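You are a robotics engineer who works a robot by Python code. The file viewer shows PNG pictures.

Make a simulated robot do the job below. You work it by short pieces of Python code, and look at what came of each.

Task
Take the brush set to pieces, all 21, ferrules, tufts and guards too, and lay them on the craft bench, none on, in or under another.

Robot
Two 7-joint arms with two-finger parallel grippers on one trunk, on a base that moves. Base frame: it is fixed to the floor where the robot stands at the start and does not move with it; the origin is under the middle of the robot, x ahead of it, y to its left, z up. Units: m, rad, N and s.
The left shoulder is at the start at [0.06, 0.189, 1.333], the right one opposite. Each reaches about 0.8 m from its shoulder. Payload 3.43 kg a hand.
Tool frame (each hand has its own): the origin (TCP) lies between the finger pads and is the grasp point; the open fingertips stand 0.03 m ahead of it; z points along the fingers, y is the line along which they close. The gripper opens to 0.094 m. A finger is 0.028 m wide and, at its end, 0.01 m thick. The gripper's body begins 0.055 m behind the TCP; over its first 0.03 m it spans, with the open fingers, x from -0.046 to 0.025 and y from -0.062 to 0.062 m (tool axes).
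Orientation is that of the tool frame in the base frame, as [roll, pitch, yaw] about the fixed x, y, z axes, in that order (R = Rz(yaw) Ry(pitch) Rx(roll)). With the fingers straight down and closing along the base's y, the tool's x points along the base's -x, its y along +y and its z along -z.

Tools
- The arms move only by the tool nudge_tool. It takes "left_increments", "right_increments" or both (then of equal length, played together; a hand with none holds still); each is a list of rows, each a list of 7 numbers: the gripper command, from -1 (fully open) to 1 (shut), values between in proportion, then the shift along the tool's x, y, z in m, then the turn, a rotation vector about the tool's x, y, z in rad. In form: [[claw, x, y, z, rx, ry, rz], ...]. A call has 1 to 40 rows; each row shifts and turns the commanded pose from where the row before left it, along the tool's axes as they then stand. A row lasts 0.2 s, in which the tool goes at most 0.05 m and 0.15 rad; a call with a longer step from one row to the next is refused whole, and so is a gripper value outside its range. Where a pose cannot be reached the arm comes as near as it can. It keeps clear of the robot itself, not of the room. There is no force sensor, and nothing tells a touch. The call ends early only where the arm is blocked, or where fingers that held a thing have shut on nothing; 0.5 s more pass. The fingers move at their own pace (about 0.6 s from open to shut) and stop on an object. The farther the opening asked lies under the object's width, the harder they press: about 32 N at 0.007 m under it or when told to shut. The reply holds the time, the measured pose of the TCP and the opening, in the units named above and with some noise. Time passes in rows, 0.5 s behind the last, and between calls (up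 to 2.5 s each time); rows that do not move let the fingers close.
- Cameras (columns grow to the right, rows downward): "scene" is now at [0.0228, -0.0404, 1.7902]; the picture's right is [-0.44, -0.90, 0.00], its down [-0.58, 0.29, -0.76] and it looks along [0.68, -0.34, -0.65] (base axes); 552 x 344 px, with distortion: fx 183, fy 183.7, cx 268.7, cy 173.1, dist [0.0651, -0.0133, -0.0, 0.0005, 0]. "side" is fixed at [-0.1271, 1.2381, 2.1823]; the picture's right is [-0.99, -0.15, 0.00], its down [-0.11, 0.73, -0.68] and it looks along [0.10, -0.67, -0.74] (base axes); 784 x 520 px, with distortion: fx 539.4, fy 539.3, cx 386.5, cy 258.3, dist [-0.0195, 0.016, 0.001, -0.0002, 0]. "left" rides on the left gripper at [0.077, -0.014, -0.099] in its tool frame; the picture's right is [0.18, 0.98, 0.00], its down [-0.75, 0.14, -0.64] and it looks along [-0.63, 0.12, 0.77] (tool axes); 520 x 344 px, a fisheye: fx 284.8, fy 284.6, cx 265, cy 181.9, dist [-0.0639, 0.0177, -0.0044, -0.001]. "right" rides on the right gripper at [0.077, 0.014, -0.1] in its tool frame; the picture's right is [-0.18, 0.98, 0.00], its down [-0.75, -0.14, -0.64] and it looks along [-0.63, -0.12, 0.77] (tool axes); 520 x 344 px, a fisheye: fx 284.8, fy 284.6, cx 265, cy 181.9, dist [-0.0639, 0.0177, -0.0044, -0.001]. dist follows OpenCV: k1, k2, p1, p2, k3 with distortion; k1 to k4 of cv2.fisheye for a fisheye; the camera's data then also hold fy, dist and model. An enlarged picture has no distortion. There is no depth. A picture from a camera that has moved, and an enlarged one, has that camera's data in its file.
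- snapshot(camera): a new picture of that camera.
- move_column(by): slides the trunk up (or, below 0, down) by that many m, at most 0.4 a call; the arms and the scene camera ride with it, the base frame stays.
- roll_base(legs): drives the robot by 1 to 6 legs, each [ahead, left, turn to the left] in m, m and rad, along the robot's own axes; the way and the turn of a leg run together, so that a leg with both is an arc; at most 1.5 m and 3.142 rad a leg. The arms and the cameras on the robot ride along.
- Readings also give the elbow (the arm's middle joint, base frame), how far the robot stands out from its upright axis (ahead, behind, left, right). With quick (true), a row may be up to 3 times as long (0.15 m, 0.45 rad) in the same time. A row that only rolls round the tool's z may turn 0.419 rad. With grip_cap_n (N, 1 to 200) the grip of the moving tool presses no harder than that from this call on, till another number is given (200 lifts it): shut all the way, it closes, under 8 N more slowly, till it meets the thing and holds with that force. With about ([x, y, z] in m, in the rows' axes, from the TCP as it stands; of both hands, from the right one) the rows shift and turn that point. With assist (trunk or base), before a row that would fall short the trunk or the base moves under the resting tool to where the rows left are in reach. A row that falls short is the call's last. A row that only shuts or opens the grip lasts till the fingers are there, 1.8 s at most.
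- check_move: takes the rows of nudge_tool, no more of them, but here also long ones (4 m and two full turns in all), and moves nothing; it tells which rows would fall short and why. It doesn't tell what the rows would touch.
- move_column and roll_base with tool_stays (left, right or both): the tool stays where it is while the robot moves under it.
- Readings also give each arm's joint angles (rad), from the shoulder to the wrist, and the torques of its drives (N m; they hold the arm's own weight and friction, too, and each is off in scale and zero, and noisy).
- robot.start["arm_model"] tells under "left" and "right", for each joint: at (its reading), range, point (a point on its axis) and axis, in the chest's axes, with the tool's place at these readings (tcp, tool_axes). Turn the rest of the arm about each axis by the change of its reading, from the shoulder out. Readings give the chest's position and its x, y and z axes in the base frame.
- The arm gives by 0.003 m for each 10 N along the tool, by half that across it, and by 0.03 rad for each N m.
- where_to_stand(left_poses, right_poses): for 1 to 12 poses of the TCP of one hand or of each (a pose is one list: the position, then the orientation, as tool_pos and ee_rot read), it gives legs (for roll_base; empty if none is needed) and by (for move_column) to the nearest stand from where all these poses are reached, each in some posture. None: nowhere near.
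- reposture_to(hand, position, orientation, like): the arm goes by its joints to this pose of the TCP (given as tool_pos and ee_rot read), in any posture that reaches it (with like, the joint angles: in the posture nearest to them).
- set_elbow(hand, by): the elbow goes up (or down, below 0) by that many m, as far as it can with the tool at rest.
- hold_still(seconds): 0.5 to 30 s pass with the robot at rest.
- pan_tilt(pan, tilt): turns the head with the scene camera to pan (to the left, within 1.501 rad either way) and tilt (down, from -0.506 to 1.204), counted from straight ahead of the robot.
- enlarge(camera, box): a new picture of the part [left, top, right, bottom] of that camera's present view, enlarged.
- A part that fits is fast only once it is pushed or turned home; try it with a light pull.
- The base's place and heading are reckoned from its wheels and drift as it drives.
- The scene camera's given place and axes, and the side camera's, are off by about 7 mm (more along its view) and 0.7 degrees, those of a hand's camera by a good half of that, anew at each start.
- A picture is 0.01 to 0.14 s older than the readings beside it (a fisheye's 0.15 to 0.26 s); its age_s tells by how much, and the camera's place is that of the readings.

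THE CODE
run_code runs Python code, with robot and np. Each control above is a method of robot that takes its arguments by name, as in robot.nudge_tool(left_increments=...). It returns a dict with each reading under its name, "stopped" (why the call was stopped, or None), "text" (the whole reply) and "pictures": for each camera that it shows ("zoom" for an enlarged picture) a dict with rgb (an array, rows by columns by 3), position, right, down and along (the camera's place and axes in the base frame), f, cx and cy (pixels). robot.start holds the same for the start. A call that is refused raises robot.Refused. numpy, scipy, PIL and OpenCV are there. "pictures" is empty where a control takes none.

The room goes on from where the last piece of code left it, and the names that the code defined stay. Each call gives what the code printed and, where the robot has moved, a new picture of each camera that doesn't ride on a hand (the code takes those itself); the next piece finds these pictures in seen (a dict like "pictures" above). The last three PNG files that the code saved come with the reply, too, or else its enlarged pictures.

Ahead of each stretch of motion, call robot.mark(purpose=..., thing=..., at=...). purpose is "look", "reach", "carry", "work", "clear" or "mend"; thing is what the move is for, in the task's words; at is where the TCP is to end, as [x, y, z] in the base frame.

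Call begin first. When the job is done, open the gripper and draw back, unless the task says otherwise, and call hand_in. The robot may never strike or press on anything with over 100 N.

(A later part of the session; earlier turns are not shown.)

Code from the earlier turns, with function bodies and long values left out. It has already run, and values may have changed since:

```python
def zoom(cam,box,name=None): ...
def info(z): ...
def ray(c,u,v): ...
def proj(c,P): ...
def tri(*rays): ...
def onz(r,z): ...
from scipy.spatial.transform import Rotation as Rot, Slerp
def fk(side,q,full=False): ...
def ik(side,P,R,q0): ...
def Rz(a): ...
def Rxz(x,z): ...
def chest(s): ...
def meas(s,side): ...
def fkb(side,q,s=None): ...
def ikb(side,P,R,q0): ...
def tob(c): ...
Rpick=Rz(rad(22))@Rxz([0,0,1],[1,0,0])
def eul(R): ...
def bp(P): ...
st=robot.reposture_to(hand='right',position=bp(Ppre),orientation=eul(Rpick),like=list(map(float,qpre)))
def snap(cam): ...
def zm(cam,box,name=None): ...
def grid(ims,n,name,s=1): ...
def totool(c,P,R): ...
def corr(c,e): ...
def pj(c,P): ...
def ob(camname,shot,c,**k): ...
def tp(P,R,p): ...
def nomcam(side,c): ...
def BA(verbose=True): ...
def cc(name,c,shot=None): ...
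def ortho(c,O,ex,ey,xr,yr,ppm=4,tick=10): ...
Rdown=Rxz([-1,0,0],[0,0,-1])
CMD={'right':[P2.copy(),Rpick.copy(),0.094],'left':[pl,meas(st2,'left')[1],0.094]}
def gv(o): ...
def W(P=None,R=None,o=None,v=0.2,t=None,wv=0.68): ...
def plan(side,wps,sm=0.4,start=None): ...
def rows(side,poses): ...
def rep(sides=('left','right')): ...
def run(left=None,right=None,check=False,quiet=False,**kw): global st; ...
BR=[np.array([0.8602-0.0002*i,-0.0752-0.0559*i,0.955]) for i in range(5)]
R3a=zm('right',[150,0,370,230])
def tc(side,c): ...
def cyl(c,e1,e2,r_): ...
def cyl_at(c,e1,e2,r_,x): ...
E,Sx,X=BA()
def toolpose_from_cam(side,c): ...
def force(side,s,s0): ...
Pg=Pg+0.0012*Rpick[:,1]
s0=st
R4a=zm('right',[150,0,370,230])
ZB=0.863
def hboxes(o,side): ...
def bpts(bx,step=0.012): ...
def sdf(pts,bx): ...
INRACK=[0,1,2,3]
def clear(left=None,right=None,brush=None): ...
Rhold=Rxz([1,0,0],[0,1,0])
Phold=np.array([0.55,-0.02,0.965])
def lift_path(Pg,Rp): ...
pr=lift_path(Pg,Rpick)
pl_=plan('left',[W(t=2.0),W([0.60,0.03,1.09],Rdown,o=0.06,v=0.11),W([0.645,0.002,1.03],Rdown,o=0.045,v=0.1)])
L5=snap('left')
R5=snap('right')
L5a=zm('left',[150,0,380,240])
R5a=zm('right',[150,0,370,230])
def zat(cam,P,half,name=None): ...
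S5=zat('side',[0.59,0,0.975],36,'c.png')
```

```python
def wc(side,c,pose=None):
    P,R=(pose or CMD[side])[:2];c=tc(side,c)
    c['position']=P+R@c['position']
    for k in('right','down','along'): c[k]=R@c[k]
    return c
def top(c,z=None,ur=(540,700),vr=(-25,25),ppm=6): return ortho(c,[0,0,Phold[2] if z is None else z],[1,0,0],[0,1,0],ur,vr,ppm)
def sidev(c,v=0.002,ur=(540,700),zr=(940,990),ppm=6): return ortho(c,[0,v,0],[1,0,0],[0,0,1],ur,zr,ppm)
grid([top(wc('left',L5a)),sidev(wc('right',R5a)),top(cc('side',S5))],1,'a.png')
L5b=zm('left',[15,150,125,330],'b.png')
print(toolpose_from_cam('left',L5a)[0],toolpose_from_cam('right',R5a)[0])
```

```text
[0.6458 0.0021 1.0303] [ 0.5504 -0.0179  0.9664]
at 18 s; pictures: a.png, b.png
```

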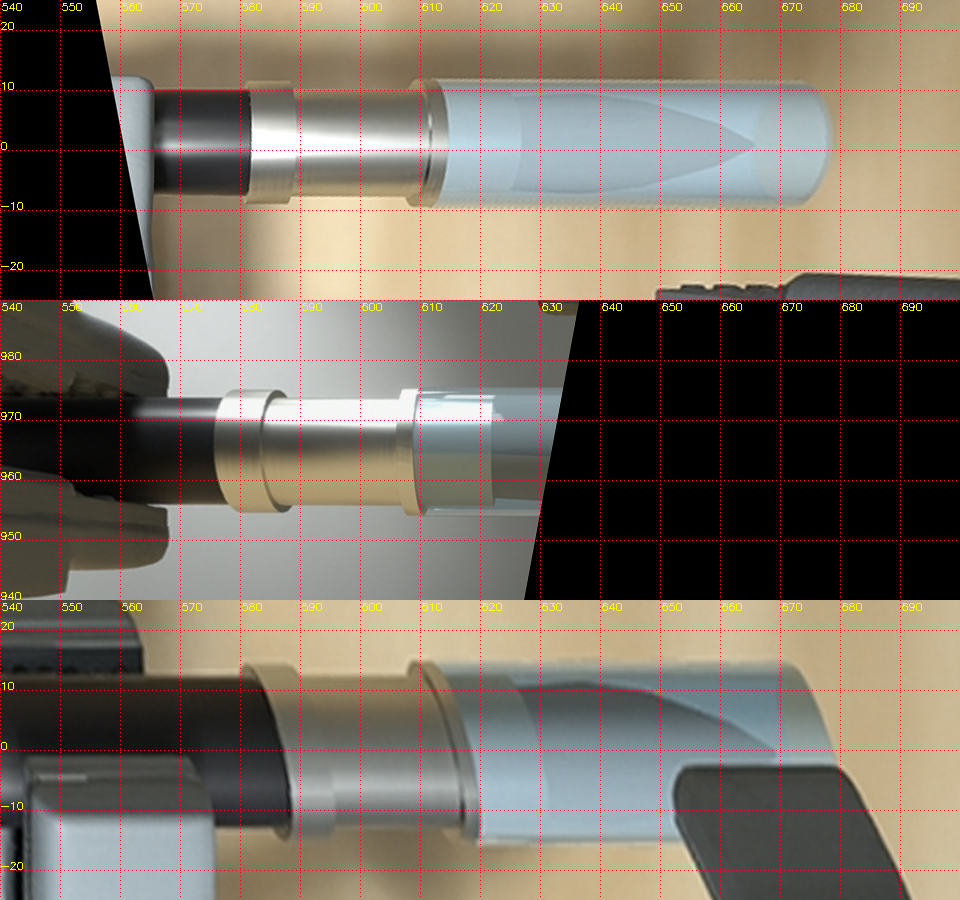

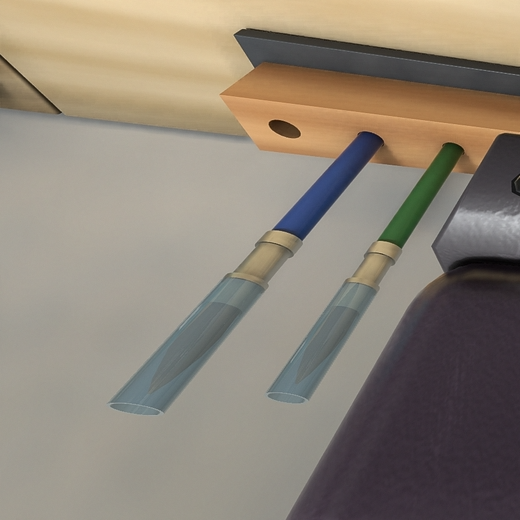

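```python
ob('left','l5',L5b,pfr=(234,35),tfr=(220,94),bfr=(261,62),tbr=(259,150),h4=(284.5,129),t3=(137,409),t2=(287.5,398.5))
E,Sx,X=BA(False);print(E,X['pfr'],X['pfl'],X['h3'],X['h0'])
Pp=np.array([0.645,0.001,0.965+0.0205])
robot.mark(purpose='reach',thing='guard of the black brush',at=bp(Pp))
run(left=plan('left',[W(Pp,o=0.04,v=0.09)])+[[Pp,Rdown,0.0]],grip_cap_n=20);s0=st
robot.mark(purpose='work',thing='guard of the black brush',at=bp(Pp+[0.064,0,0]))
run(left=plan('left',[W(Pp+[0.012,0,0],v=0.02)],sm=0.2));print(force('left',st,s0),force('right',st,s0))
def look(name='a.png',ur=(540,700)):
    global La,Ra,Sa
    La=zm('left',[150,0,380,240]);Ra=zm('right',[150,0,370,230]);Sa=zat('side',[0.61,0,0.975],36,'c.png')
    grid([top(wc('left',La),ur=ur),sidev(wc('right',Ra),ur=ur)],1,name)
look()
```

```text
{'side': array([-0.0042, -0.003 ,  0.0043,  0.0022,  0.0086,  0.0059]), 'scene': array([ 0.0061,  0.0032, -0.0043,  0.0084, -0.0027,  0.0066]), 'right': array([ 0.0034, -0.0017, -0.0017, -0.004 ,  0.0032, -0.0003]), 'left': array([-0.0022, -0.0025, -0.0039,  0.0005,  0.0014, -0.0048])} [ 0.809  -0.3347  0.8719] [ 0.8105 -0.0378  0.8718] [ 0.8599 -0.2427  0.9076] [ 0.8606 -0.075   0.9076]
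  left t 20.6 cmd [0.645  0.001  0.9855] err mm [0.1 0.5 0.2] rot [-0.006  0.002 -0.001] open 0.0201 q [-0.257, 0.833, 0.084, 1.538, 0.007, 0.686, 0.251] tq [0.15, -14.18, -8.36, -4.6, 0.03, -0.06, -0.04]
  left t 21.7 cmd [0.657  0.001  0.9855] err mm [0.3 1.9 1.9] rot [-0.005  0.004 -0.001] open 0.0201 q [-0.248, 0.869, 0.066, 1.48, 0.007, 0.724, 0.244] tq [0.16, -15.04, -8.21, -3.98, 0.02, -0.05, -0.03]
[-0.8  0.2  0.9] [ 0.2 -0.1 -0.1]
at 22 s; pictures: scene, side, c.png, a.png
```

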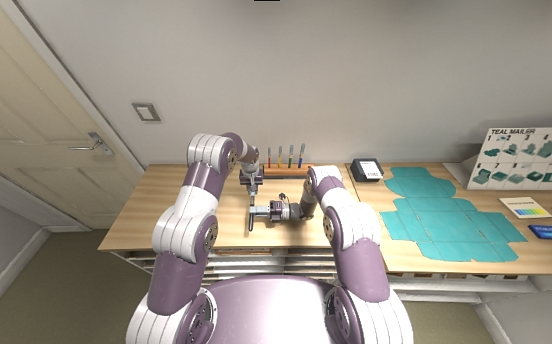

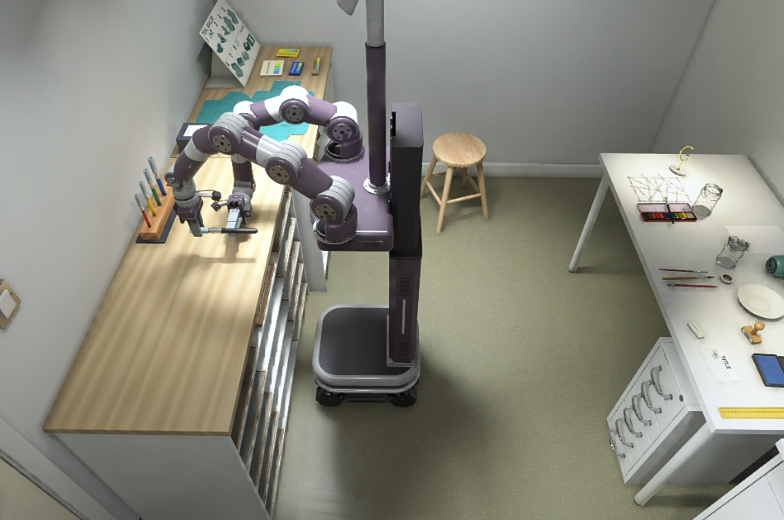

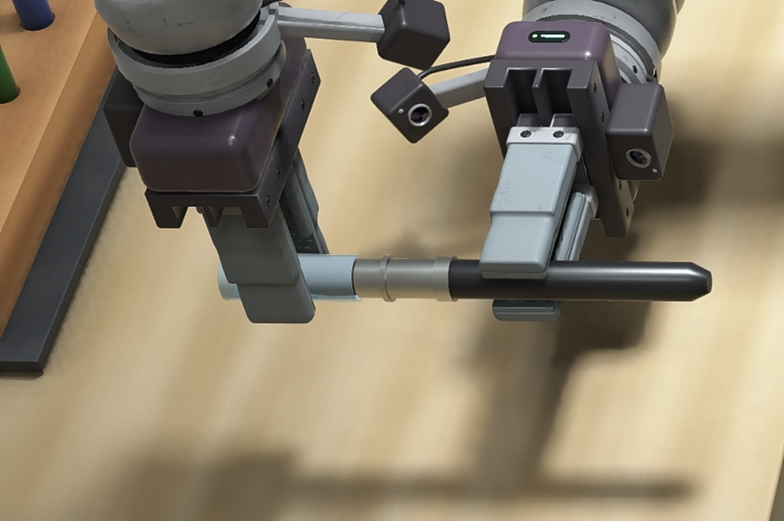

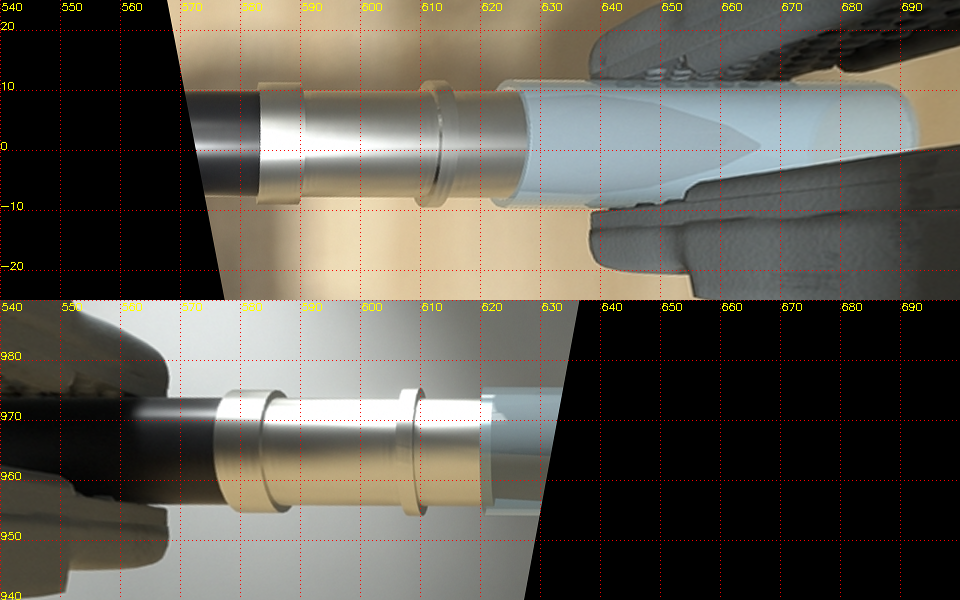

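```python
COLS=[0.10,0.148,0.196,0.246,0.298]
Pl=np.array([0.69,COLS[4],ZB+0.0105+0.0205])
p_=plan('left',[W(Pp+[0.07,0,0],v=0.08),W([0.70,0.2,0.965],v=0.22),W(Pl+[0,0,0.025],v=0.2),W(Pl+[0,0,0.0025],v=0.04)])
run(left=p_,check=True)
robot.mark(purpose='carry',thing='guard of the black brush',at=bp(Pl))
run(left=p_);s0=st
Lp0=zm('left',[190,60,340,230]);Sp0=zat('side',Pl-[0,0,0.01],36,'b.png')
for k in range(3):
    run(left=[[CMD['left'][0]-[0,0,0.0015],Rdown,0]]);F=force('left',st,s0);print(F)
    if st['left_joint torques'][1]-s0['left_joint torques'][1]>1.0: break
Lp1=zm('left',[190,60,340,230]);grid([Lp0,Lp1],2,'a.png');Sp1=zat('side',Pl-[0,0,0.01],36,'c.png')
```

```text
16 rows every row is in reach
  left t 25.9 cmd [0.69   0.298  0.8965] err mm [ 1.4 -0.3  1. ] rot [-0.001  0.001 -0.001] open 0.0201 q [0.346, 1.211, 0.056, 1.098, 0.002, 0.775, -0.349] tq [0.1, -16.55, -9.11, -4.51, -0.01, 0.1, -0.03]
  left t 26.6 cmd [0.69  0.298 0.895] err mm [1.6 0.8 0.6] rot [-0.001  0.003 -0.001] open 0.0201 q [0.347, 1.218, 0.056, 1.093, 0.002, 0.775, -0.351] tq [0.38, -16.39, -9.17, -4.66, 0.1, 0.04, -0.05]
[ 0.3  0.3 -0.3]
  left t 27.0 cmd [0.69   0.298  0.8935] err mm [-0.8 -0.1  1. ] rot [-0.001  0.003 -0.001] open 0.0201 q [0.347, 1.216, 0.059, 1.096, 0.002, 0.77, -0.351] tq [0.22, -16.7, -9.08, -4.46, 0.0, -0.1, -0.04]
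[ 0.5  0.3 -0.5]
  left t 27.5 cmd [0.69  0.298 0.892] err mm [0.9 0.8 0.4] rot [-0.001  0.003 -0.001] open 0.0201 q [0.347, 1.22, 0.059, 1.094, 0.002, 0.768, -0.349] tq [0.12, -17.05, -9.09, -4.46, 0.04, -0.06, -0.05]
[0.3 0.1 0. ]
at 28 s; pictures: scene, side, b.png, a.png, c.png
```

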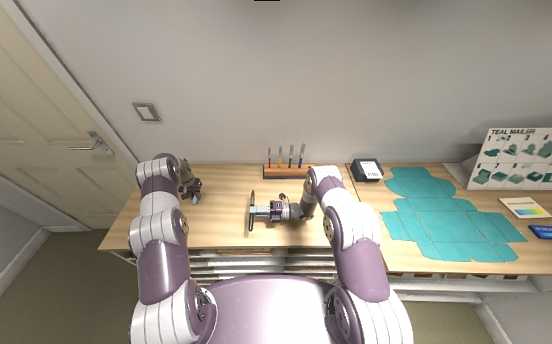

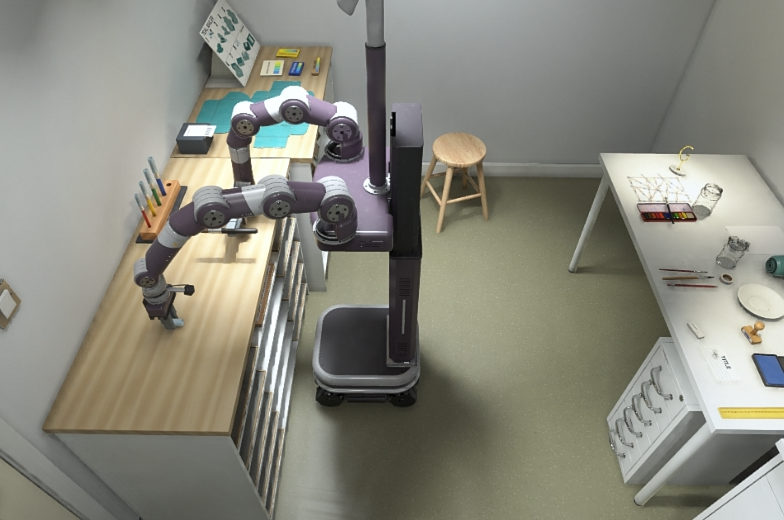

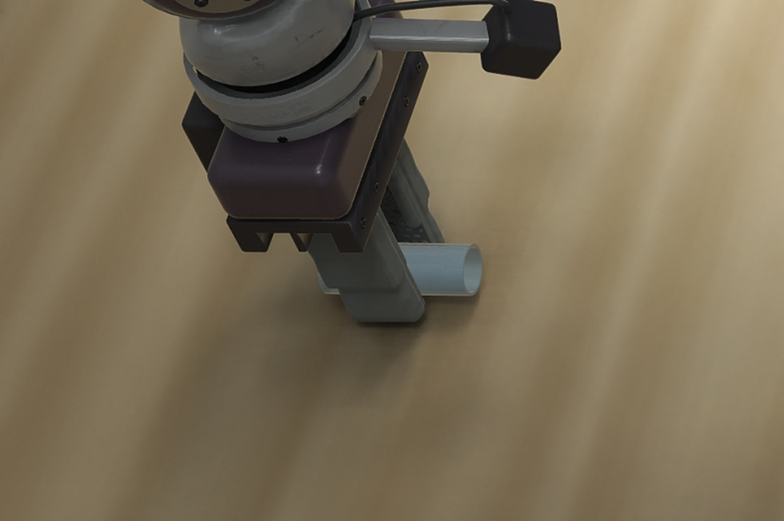

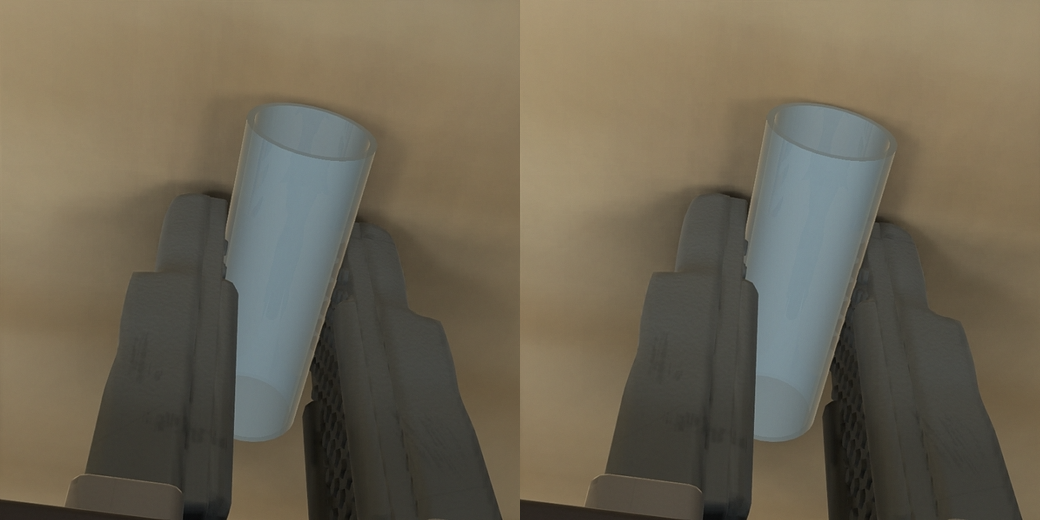

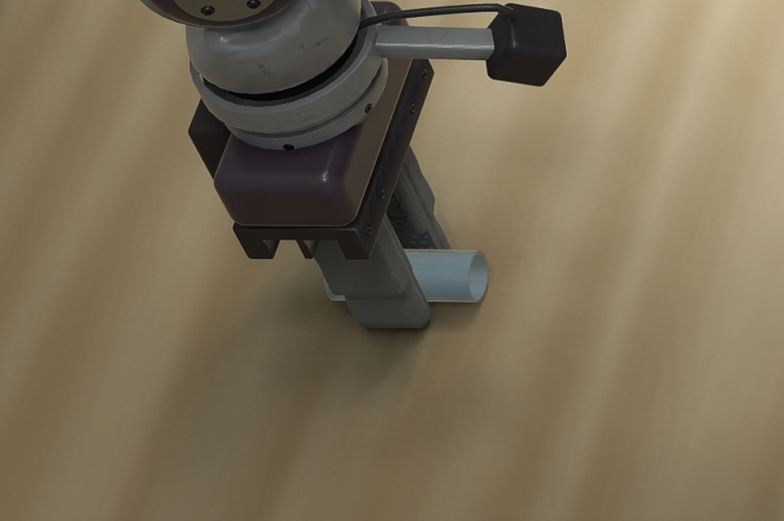

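```python
for k in range(2):
    run(left=[[CMD['left'][0]-[0,0,0.0015],Rdown,0]]);F=force('left',st,s0);print(F)
    if st['left_joint torques'][1]+16.7>0.8: break
Lp2=zm('left',[190,60,340,230]);grid([Lp1,Lp2],2,'a.png');Sp2=zat('side',Pl-[0,0,0.01],36)
grid([k['rgb'][220:370,300:520] for k in (Sp0,Sp1,Sp2)],3,'b.png',2)
```

```text
left t 28.0 cmd [0.69   0.298  0.8905] err mm [1.2 0.3 0.8] rot [-0.001  0.003 -0.001] open 0.0201 q [0.346, 1.223, 0.059, 1.091, 0.002, 0.766, -0.349] tq [0.18, -16.89, -8.91, -4.54, 0.02, -0.06, -0.04]
[ 0.4  0.2 -0.4]
  left t 28.4 cmd [0.69  0.298 0.889] err mm [1.3 0.1 2. ] rot [-0.001  0.001 -0.001] open 0.0201 q [0.346, 1.225, 0.059, 1.091, 0.002, 0.766, -0.349] tq [-0.03, -15.4, -8.38, -4.4, 0.07, -0.14, -0.06]
[ 1.2  0.1 -2.9]
at 28 s; pictures: scene, side, a.png, b.png
```

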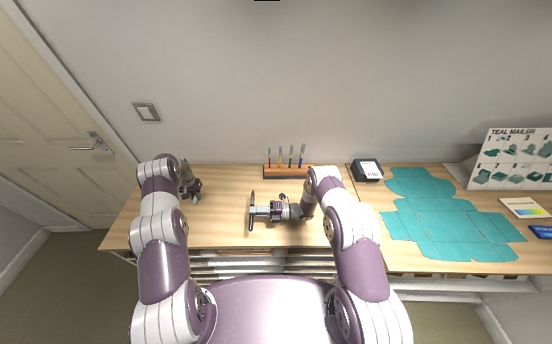

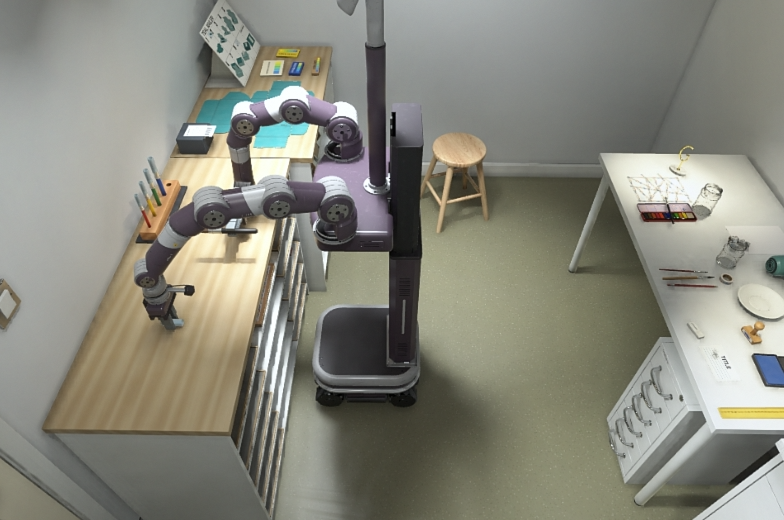

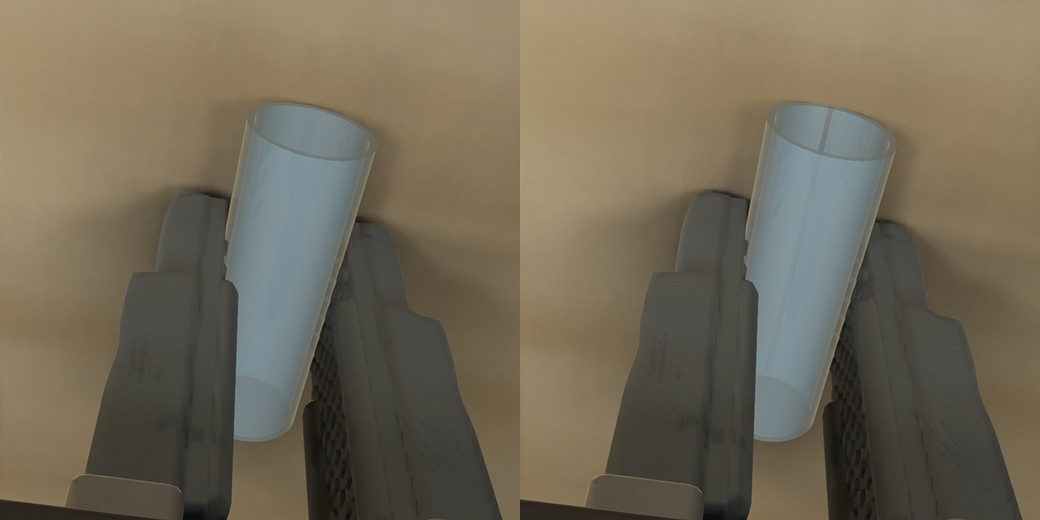

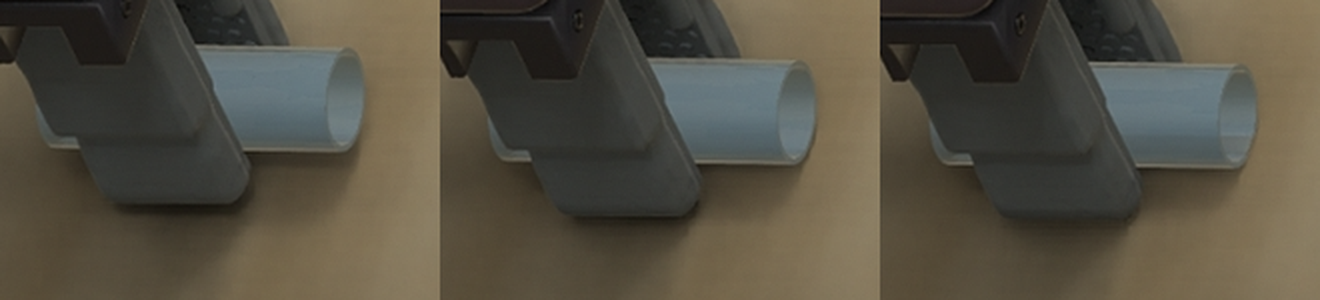

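```python
ZB=0.859
def release(side,o,dz=0.0):
    P,R,_=CMD[side];P=P+[0,0,dz]
    return [[P,R,o],[P,R,o]]
def back_to(Pp,o_rel,o,dz=0.0):
    r_=release('left',o_rel,dz);P=r_[-1][0]
    return r_+plan('left',[W(P+[0,0,0.03],v=0.1),W([Pp[0]+0.2*(P[0]-Pp[0]),max(0.085,Pp[1]+0.25*(P[1]-Pp[1])),Pp[2]+0.03],o=o,v=0.22),W(Pp+[0,0,0.04],v=0.2),W(Pp,v=0.08)],start=r_[-1])
Pp=np.array([0.642,0.001,0.965+0.023])
p_=back_to(Pp,0.034,0.036,0.0007)
clear(p_,None,0.125)
robot.mark(purpose='clear',thing='guard of the black brush',at=bp(p_[1][0]))
run(left=p_[:2])
robot.mark(purpose='reach',thing='tuft of the black brush',at=bp(Pp))
run(left=p_[2:])
look();G1=zat('side',[0.62,0.2,0.87],55,'b.png')
```

```text
H-env [162 162 162 162 162 162 162 162 162 162 162 162 162 162 162 162]
H-bench [42 42 42 42 42 42 42 42 42 42 42 42 42 42 42 42]
H-P [244 244 244 242 227 196 162 134 114  91  72  65  63  54  49  47]
brush-env [160 160 160 160 160 160 160 160 160 160 160 160 160 160 160 160]
brush-bench [96 96 96 96 96 96 96 96 96 96 96 96 96 96 96 96]
brush-P [222 222 222 221 205 172 139 111  84  52  22  19  15   7   7   7]
  left t 29.2 cmd [0.69   0.298  0.8897] err mm [-0.1 -0.2  1.7] rot [-0.002  0.003 -0.001] open 0.0341 q [0.346, 1.227, 0.059, 1.089, 0.003, 0.766, -0.349] tq [0.05, -17.04, -8.83, -4.29, 0.03, -0.03, -0.05]
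  left t 32.9 cmd [0.642 0.001 0.988] err mm [0.4 0.4 0.4] rot [ 0.003  0.002 -0.001] open 0.0371 q [-0.26, 0.777, 0.173, 1.494, -0.002, 0.695, 0.264] tq [0.14, -14.35, -8.21, -4.25, 0.04, -0.06, -0.06]
at 33 s; pictures: scene, side, c.png, a.png, b.png
```

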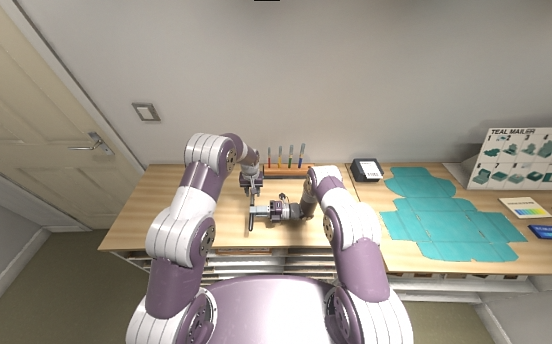

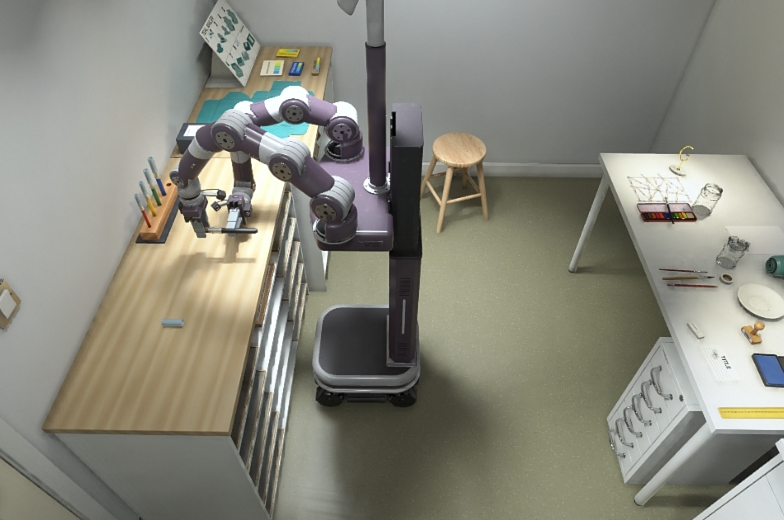

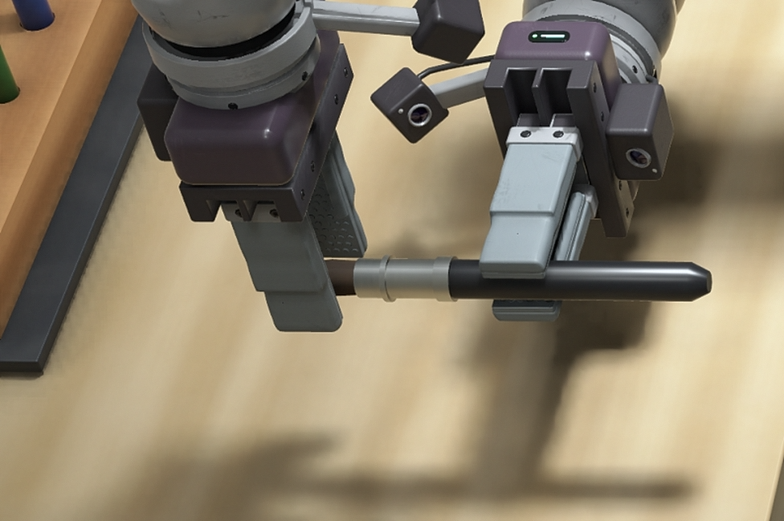

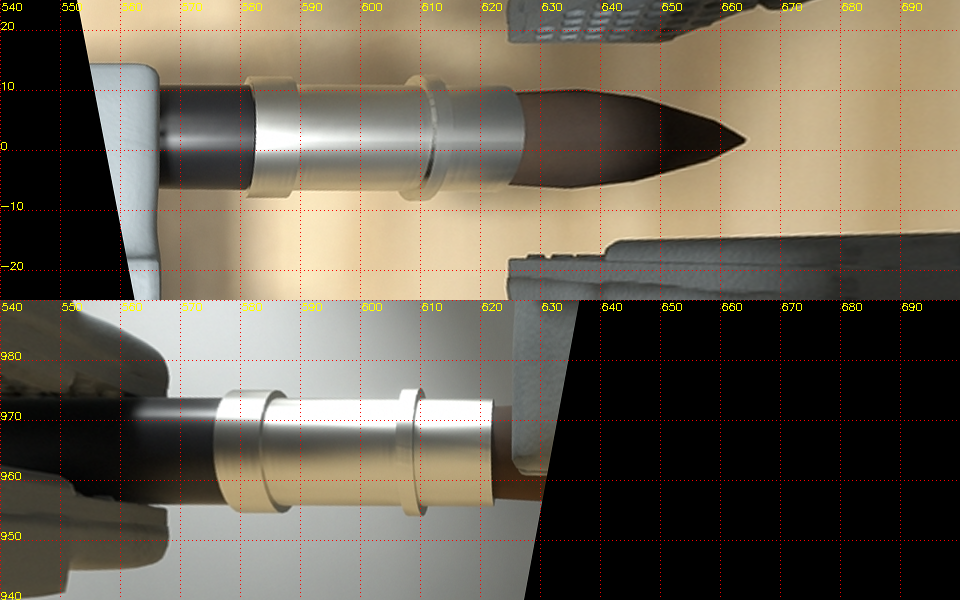

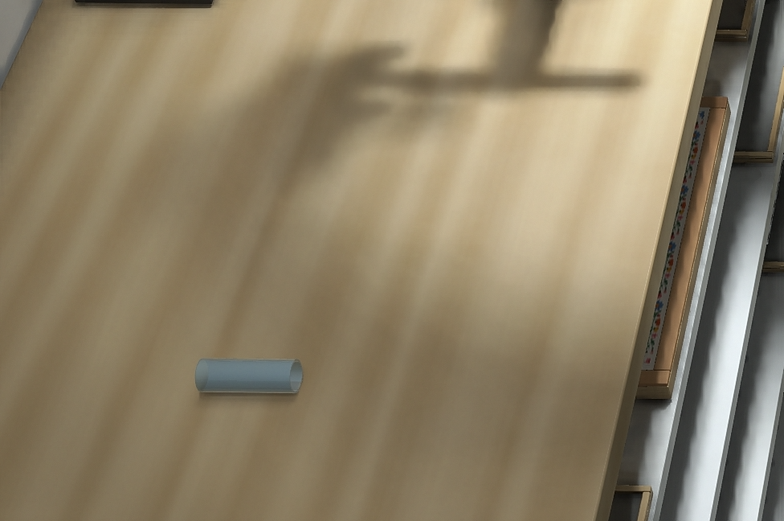

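```python
print('guard at',onz(ray(cc('side',G1),249,376),0.872))
Pp=np.array([0.641,0.0016,0.988])
run(left=[[Pp,Rdown,0.03],[Pp,Rdown,0.0]]);s0=st
robot.mark(purpose='work',thing='tuft of the black brush',at=bp(Pp+[0.03,0,0]))
run(left=plan('left',[W(Pp+[0.016,0,0],v=0.02)],sm=0.2));print(force('left',st,s0),force('right',st,s0))
look()
```

```text
guard at [0.688  0.2974 0.872 ]
  left t 34.5 cmd [0.641  0.0016 0.988 ] err mm [ 0.4 -0.3  1.5] rot [ 0.003  0.002 -0.001] open 0.0154 q [-0.26, 0.773, 0.175, 1.499, -0.003, 0.693, 0.262] tq [-0.21, -14.5, -8.37, -4.24, -0.02, -0.17, -0.02]
  left t 35.8 cmd [0.657  0.0016 0.988 ] err mm [-0.1  0.8  1.8] rot [ 0.003  0.002 -0.001] open 0.0154 q [-0.251, 0.824, 0.15, 1.428, -0.002, 0.74, 0.253] tq [0.17, -15.11, -8.4, -3.96, 0.0, -0.09, -0.01]
[-0.6  0.7  1. ] [0.3 0.7 0.1]
at 36 s; pictures: scene, side, c.png, a.png
```

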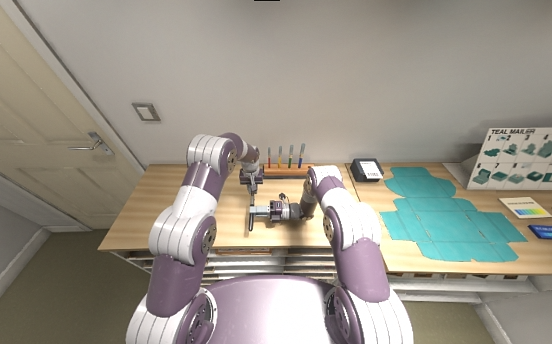

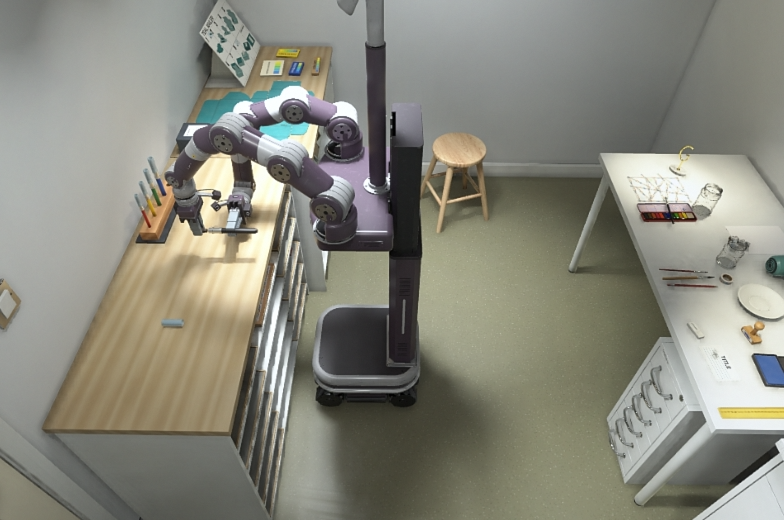

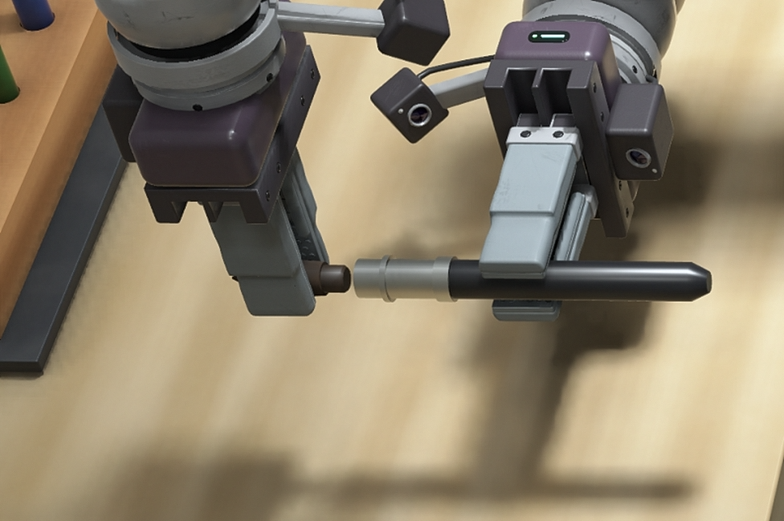

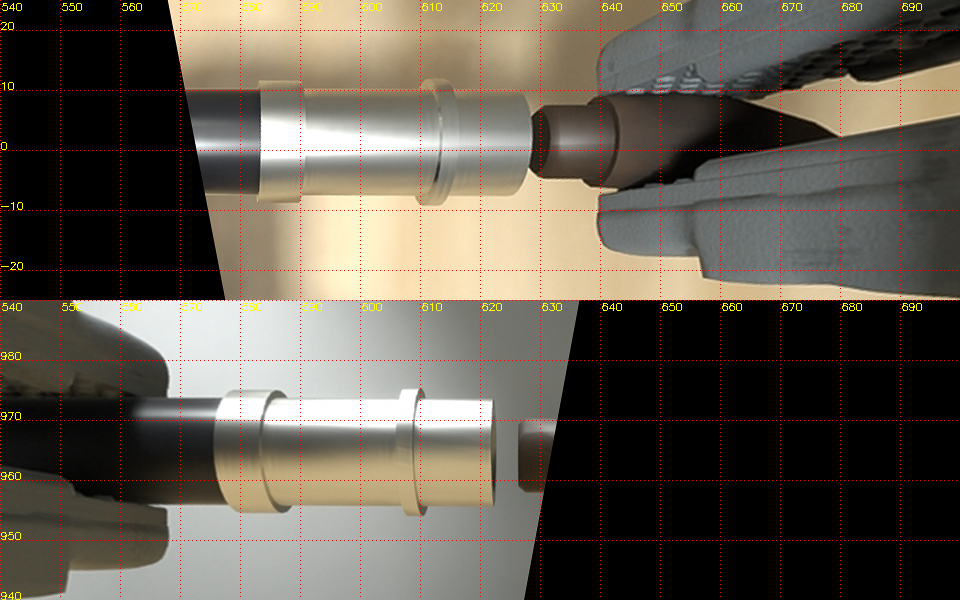

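```python
def carry_path(Pl,first=None,start=None):
    P=(start or CMD['left'])[0] if first is None else first[-1]['P']
    mid=P+(Pl-P)*0.7;mid[2]=P[2]-0.03;mid[1]=max(mid[1],0.088)
    return plan('left',(first or [])+[W(mid,v=0.22),W(Pl+[0,0,0.022],v=0.18),W(Pl,v=0.04)],start=start)
def touch(side='left'):
    return st[side+'_joint torques'][1:4]
Pl=np.array([0.612,COLS[4],0.890])
robot.mark(purpose='carry',thing='tuft of the black brush',at=bp(Pl))
run(left=carry_path(Pl,[W(CMD['left'][0]+[0.008,0.02,0],v=0.1)]))
Lp0=zm('left',[190,60,340,230])
Pp=np.array([0.598,0.0014,0.9855])
p_=back_to(Pp,0.029,0.04)
clear(p_,None,0.075)
robot.mark(purpose='clear',thing='tuft of the black brush',at=bp(p_[1][0]))
run(left=p_[:2]);Lp1=zm('left',[190,60,340,230]);grid([Lp0,Lp1],2,'b.png')
robot.mark(purpose='reach',thing='ferrule of the black brush',at=bp(Pp))
run(left=p_[2:])
look()
```

```text
left t 38.8 cmd [0.612 0.298 0.89 ] err mm [0.5 1.1 1.9] rot [ 0.003 -0.    -0.001] open 0.0154 q [0.405, 0.949, 0.274, 1.41, -0.002, 0.504, -0.403] tq [-0.42, -12.39, -6.29, -2.73, -0.01, -0.07, 0.02]
H-env [162 162 162 162 162 162 162 162 162 162 162 162 162 162 162 162]
H-bench [42 42 42 42 42 42 42 42 42 42 42 42 42 42 42 42]
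H-P [225 225 225 223 208 174 139 109  86  53  26  20  19  18  18  18]
brush-env [204 204 204 204 204 204 204 204 204 204 204 204 204 204 204 204]
brush-bench [96 96 96 96 96 96 96 96 96 96 96 96 96 96 96 96]
brush-P [222 222 222 221 205 172 138 110  81  49  18  17  14   9   9   9]
  left t 39.6 cmd [0.612 0.298 0.89 ] err mm [ 0.7 -0.4 -0.7] rot [ 0.001 -0.    -0.003] open 0.0296 q [0.405, 0.951, 0.274, 1.41, 0.0, 0.504, -0.407] tq [0.15, -13.93, -7.77, -3.54, 0.01, -0.31, -0.01]
  left t 42.8 cmd [0.598  0.0014 0.9855] err mm [0.1 0.6 1.4] rot [-0.005  0.005  0.002] open 0.0398 q [-0.283, 0.628, 0.297, 1.635, 0.009, 0.583, 0.276] tq [0.61, -12.94, -7.75, -3.37, 0.03, -0.07, -0.06]
at 43 s; pictures: scene, side, b.png, c.png, a.png
```

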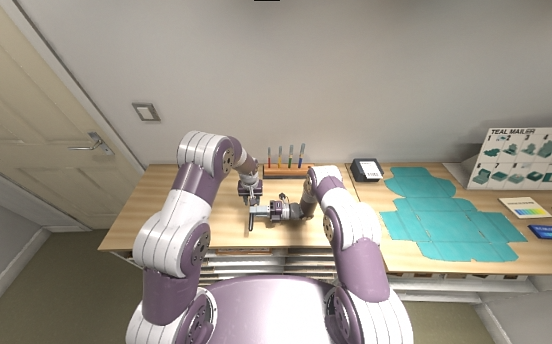

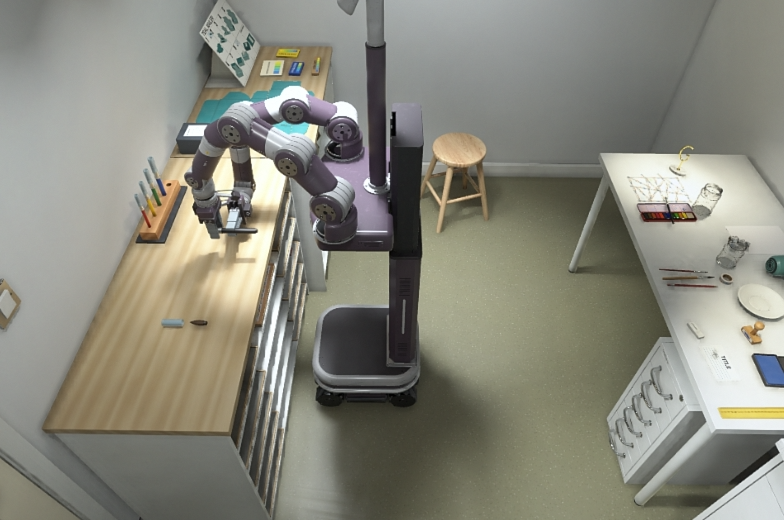

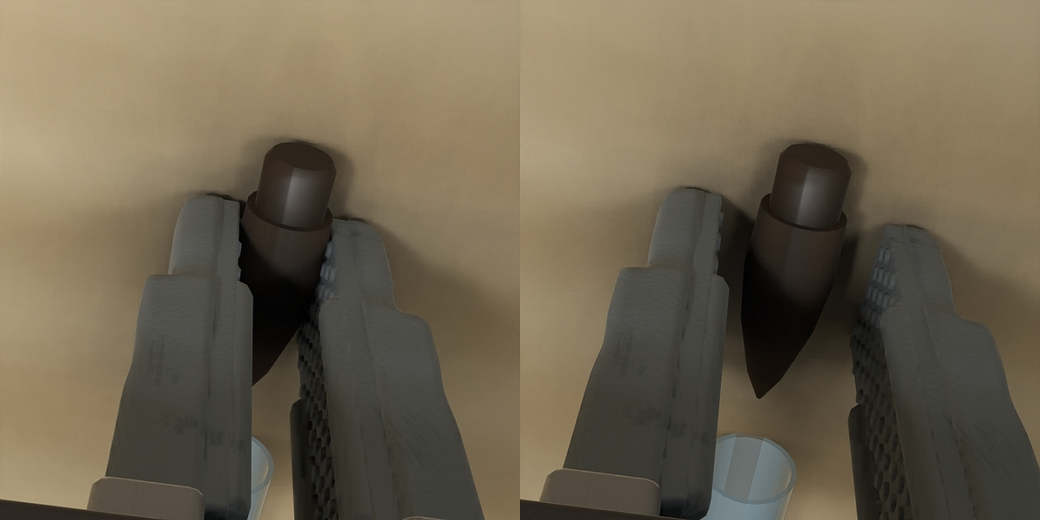

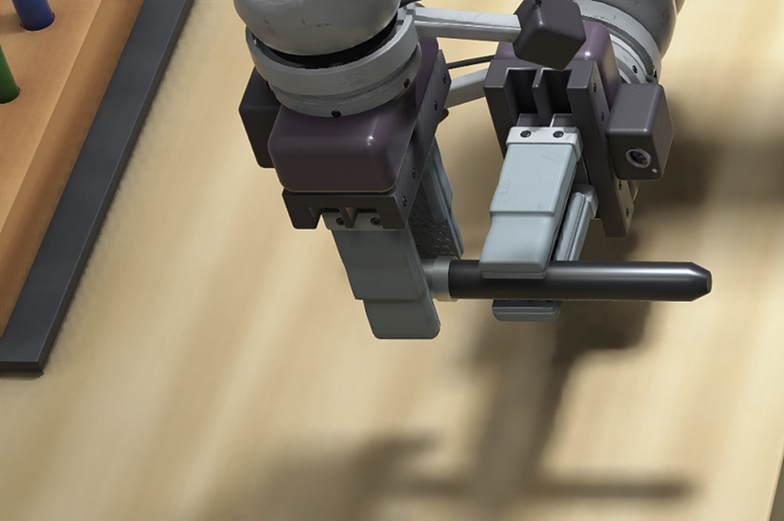

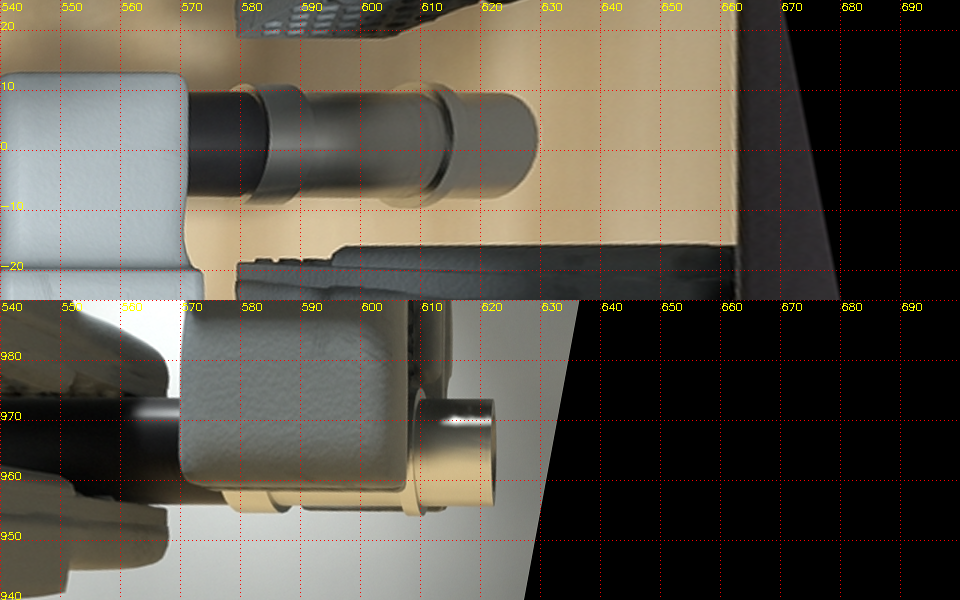

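```python
ZB=0.8602
run(left=[[Pp,Rdown,0.0]]);s0=st
robot.mark(purpose='work',thing='ferrule of the black brush',at=bp(Pp+[0.022,0,0]))
run(left=plan('left',[W(Pp+[0.016,0,0],v=0.02)],sm=0.2));print(force('left',st,s0),force('right',st,s0))
look()
```

```text
left t 44.2 cmd [0.598  0.0014 0.9855] err mm [0.  0.3 1.7] rot [-0.004  0.001  0.001] open 0.0194 q [-0.284, 0.625, 0.297, 1.635, 0.007, 0.579, 0.279] tq [-0.4, -12.96, -8.26, -3.76, 0.05, 0.07, -0.02]
  left t 45.5 cmd [0.614  0.0014 0.9855] err mm [1.8 1.  0.8] rot [-0.004  0.001  0.001] open 0.0194 q [-0.272, 0.672, 0.274, 1.571, 0.007, 0.621, 0.269] tq [0.4, -13.79, -7.98, -3.69, 0.01, -0.1, -0.03]
[0.5 1.3 0.1] [-0.4 -0.3  0.3]
at 46 s; pictures: scene, side, c.png, a.png
```

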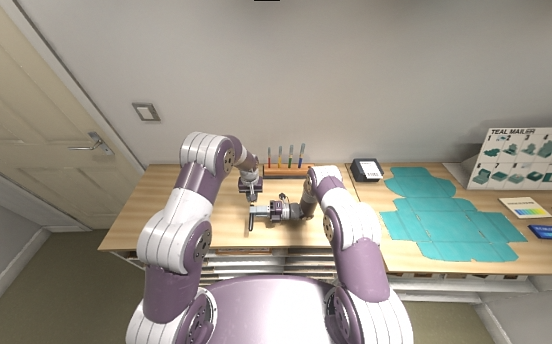

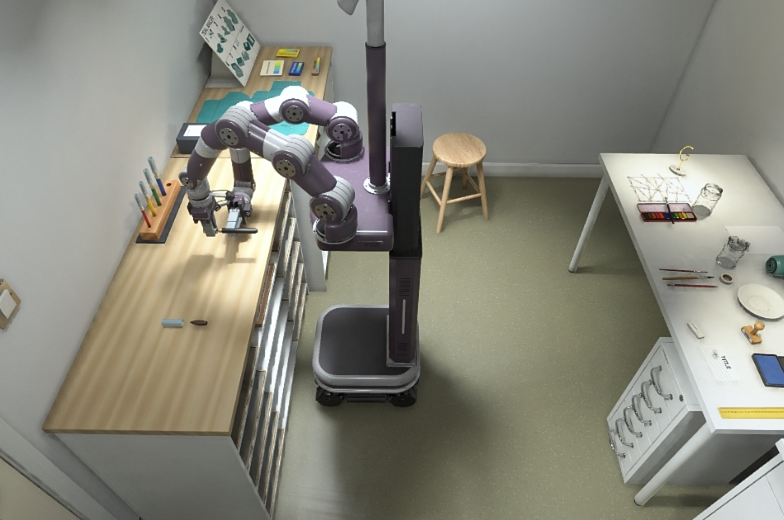

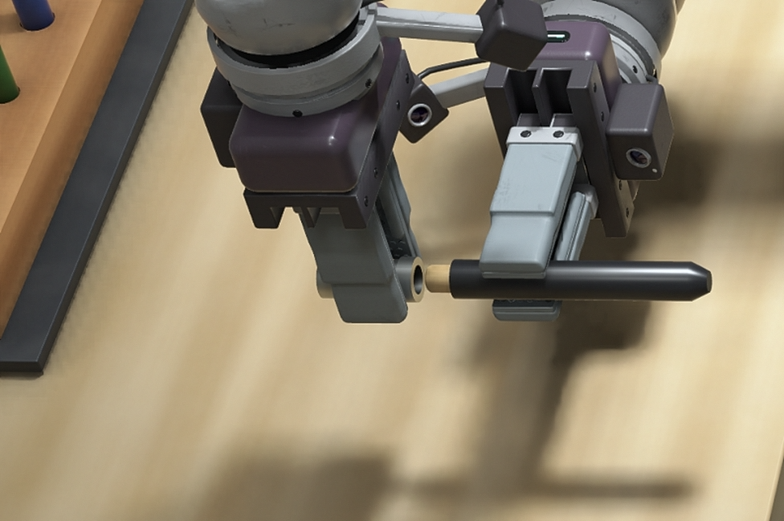

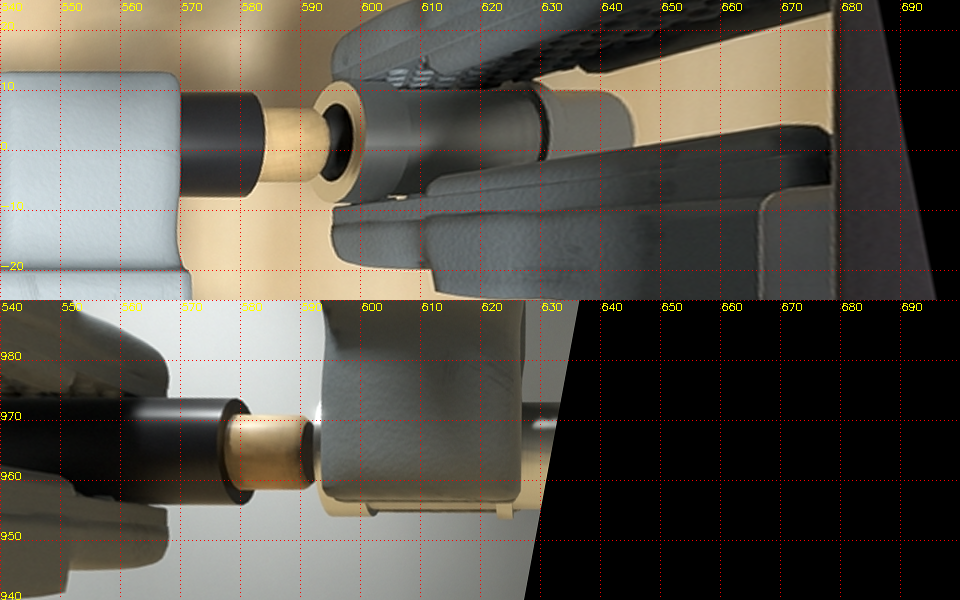

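```python
Rlay=Rxz([1,0,0],[0,0,-1]);HV=[-0.148,-0.106,-0.063,-0.018,0.03];HU=0.63
def jway(side,qa,qb,ramp,n=12,**k):
    out=[]
    for s in np.linspace(0,1,n+1)[1:]:
        q=qa+(qb-qa)*s;f=np.clip((s-ramp[0])/(ramp[1]-ramp[0]),0,1)
        q5=qa[4]+(qb[4]-qa[4])*f;q[6]=np.clip(q[6]-(q5-q[4])*np.cos(q[5]),-2.95,2.95);q[4]=q5
        out.append((s,q))
    return out
def jpath(side,Pa,Ra,qa,Pb,Rb,qb,ramp,oa=None,ob_=None,v=0.22):
    qa=ikb(side,Pa,Ra,qa)[0];qb,e1,e2=ikb(side,Pb,Rb,qb);assert e1<1e-3 and e2<5e-3,(qb,e1,e2)
    return [W(*fkb(side,q),o=None if ob_ is None else oa+(ob_-oa)*s,v=v) for s,q in jway(side,qa,qb,ramp)[:-1]]+[W(Pb,Rb,o=ob_,v=v)],qb
def lay_path(Ph,delay):
    w_,qb=jpath('right',*CMD['right'][:2],st['right_joint angles'],Ph+[0,0,0.035],Rlay,[-.4,1,.25,1.25,0,.6,-2.7],(0,0.58))
    print('q lay',qb)
    return plan('right',[W(t=delay)]+w_+[W(Ph,v=0.045)])
Ph=np.array([HU,HV[4],ZB+0.0086+0.022+0.002])
pr=lay_path(Ph,0.5)
Pl=np.array([0.538,COLS[4],ZB+0.0102+0.0205])
pl_=carry_path(Pl,[W(CMD['left'][0]+[0.008,0.02,0],v=0.1)])
for p in pr: print(p[0],p[1][:,2],p[1][:,0])
clear(pl_,pr,0.042);run(left=pl_,right=pr,check=True)
```

```text
q lay [-0.5839  1.0887  0.1544  1.0958 -0.0013  0.8013 -2.5576]
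[ 0.55  -0.02   0.965] [-0.  1.  0.] [ 1.  0. -0.]
[ 0.55  -0.02   0.965] [-0.  1.  0.] [ 1.  0. -0.]
[ 0.5513 -0.0198  0.9644] [ 0.0044  1.     -0.0042] [ 1.     -0.0044  0.0035]
[ 0.5631 -0.0176  0.9594] [ 0.0442  0.9982 -0.0411] [ 0.9984 -0.0427  0.0357]
[ 0.5859 -0.0134  0.9496] [ 0.1242  0.9863 -0.1087] [ 0.9883 -0.1132  0.102 ]
[ 0.6105 -0.0105  0.9399] [ 0.2122  0.961  -0.1775] [ 0.9673 -0.1808  0.1777]
[ 0.6347 -0.0099  0.9316] [ 0.2991  0.9232 -0.2412] [ 0.9373 -0.2369  0.2555]
[ 0.6583 -0.0113  0.9244] [ 0.3831  0.8734 -0.3008] [ 0.9002 -0.28    0.3335]
[ 0.6808 -0.0145  0.9182] [ 0.4623  0.8115 -0.3574] [ 0.8584 -0.3085  0.4099]
[ 0.7016 -0.0192  0.9128] [ 0.5336  0.7385 -0.4122] [ 0.8157 -0.3206  0.4816]
[ 0.7204 -0.0252  0.9082] [ 0.5946  0.655  -0.4663] [ 0.776  -0.3158  0.546 ]
[ 0.736  -0.0318  0.904 ] [ 0.6405  0.5626 -0.5227] [ 0.7458 -0.2936  0.598 ]
[ 0.7475 -0.038   0.9   ] [ 0.6663  0.4642 -0.5836] [ 0.7316 -0.2556  0.632 ]
[ 0.7535 -0.0419  0.896 ] [ 0.6649  0.3662 -0.651 ] [ 0.7402 -0.2061  0.64  ]
[ 0.7513 -0.0403  0.8923] [ 0.6259  0.2835 -0.7266] [ 0.7775 -0.153   0.61  ]
[ 0.7402 -0.0303  0.89  ] [ 0.5481  0.2329 -0.8034] [ 0.8356 -0.1081  0.5387]
[ 0.7228 -0.0152  0.8905] [ 0.4457  0.2022 -0.8721] [ 0.8949 -0.0772  0.4394]
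[ 0.7022 -0.0008  0.8944] [ 0.3352  0.1668 -0.9272] [ 0.9421 -0.0586  0.3301]
[0.6795 0.0114 0.9021] [ 0.2228  0.1209 -0.9673] [ 0.9747 -0.0446  0.219 ]
[0.6553 0.0214 0.9135] [ 0.1109  0.0648 -0.9917] [ 0.9937 -0.0255  0.1094]
[0.6366 0.0279 0.9217] [ 0.0283  0.0175 -0.9994] [ 0.9996 -0.0072  0.0282]
[0.63   0.03   0.9191] [ 0.  0. -1.] [ 1. -0.  0.]
[0.63   0.03   0.9104] [ 0.  0. -1.] [ 1.  0. -0.]
[0.63   0.03   0.9016] [ 0.  0. -1.] [ 1.  0. -0.]
[0.63   0.03   0.8951] [ 0.  0. -1.] [ 1.  0. -0.]
[0.63   0.03   0.8928] [ 0.  0. -1.] [ 1.  0. -0.]
H-env [162 162 161 153 140 129 121 114 107  82  60  42  30  24  27  40  61  75  89 106 121 126 126 126 126 126]
H-bench [41 41 40 37 29 21 15 10  7  5  5  7  4  0 -4 -6 -6 -1  7 21 31 29 20 11  5  3]
H-P [ 28  38  35  52  78 108 140 175 213 239 246 247 249 247 239 225 205 185 168 153 143 140 140 140 140 140]
brush-env [234 234 233 220 195 168 141 116  92  71  53  39  28  21  18  20  38  64  91 120 142 149 149 148 148 148]
brush-bench [ 95  95  94  85  67  49  33  17   3  -9 -20 -30 -38 -44 -46 -44 -37 -25  -9  12  27  27  18   9   3   1]
brush-P [ 10  11  14  50  82 111 142 168 196 225 248 266 281 292 294 283 262 241 222 208 201 200 202 204 206 207]
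26 rows every row is in reach
at 46 s; pictures: scene, side
```

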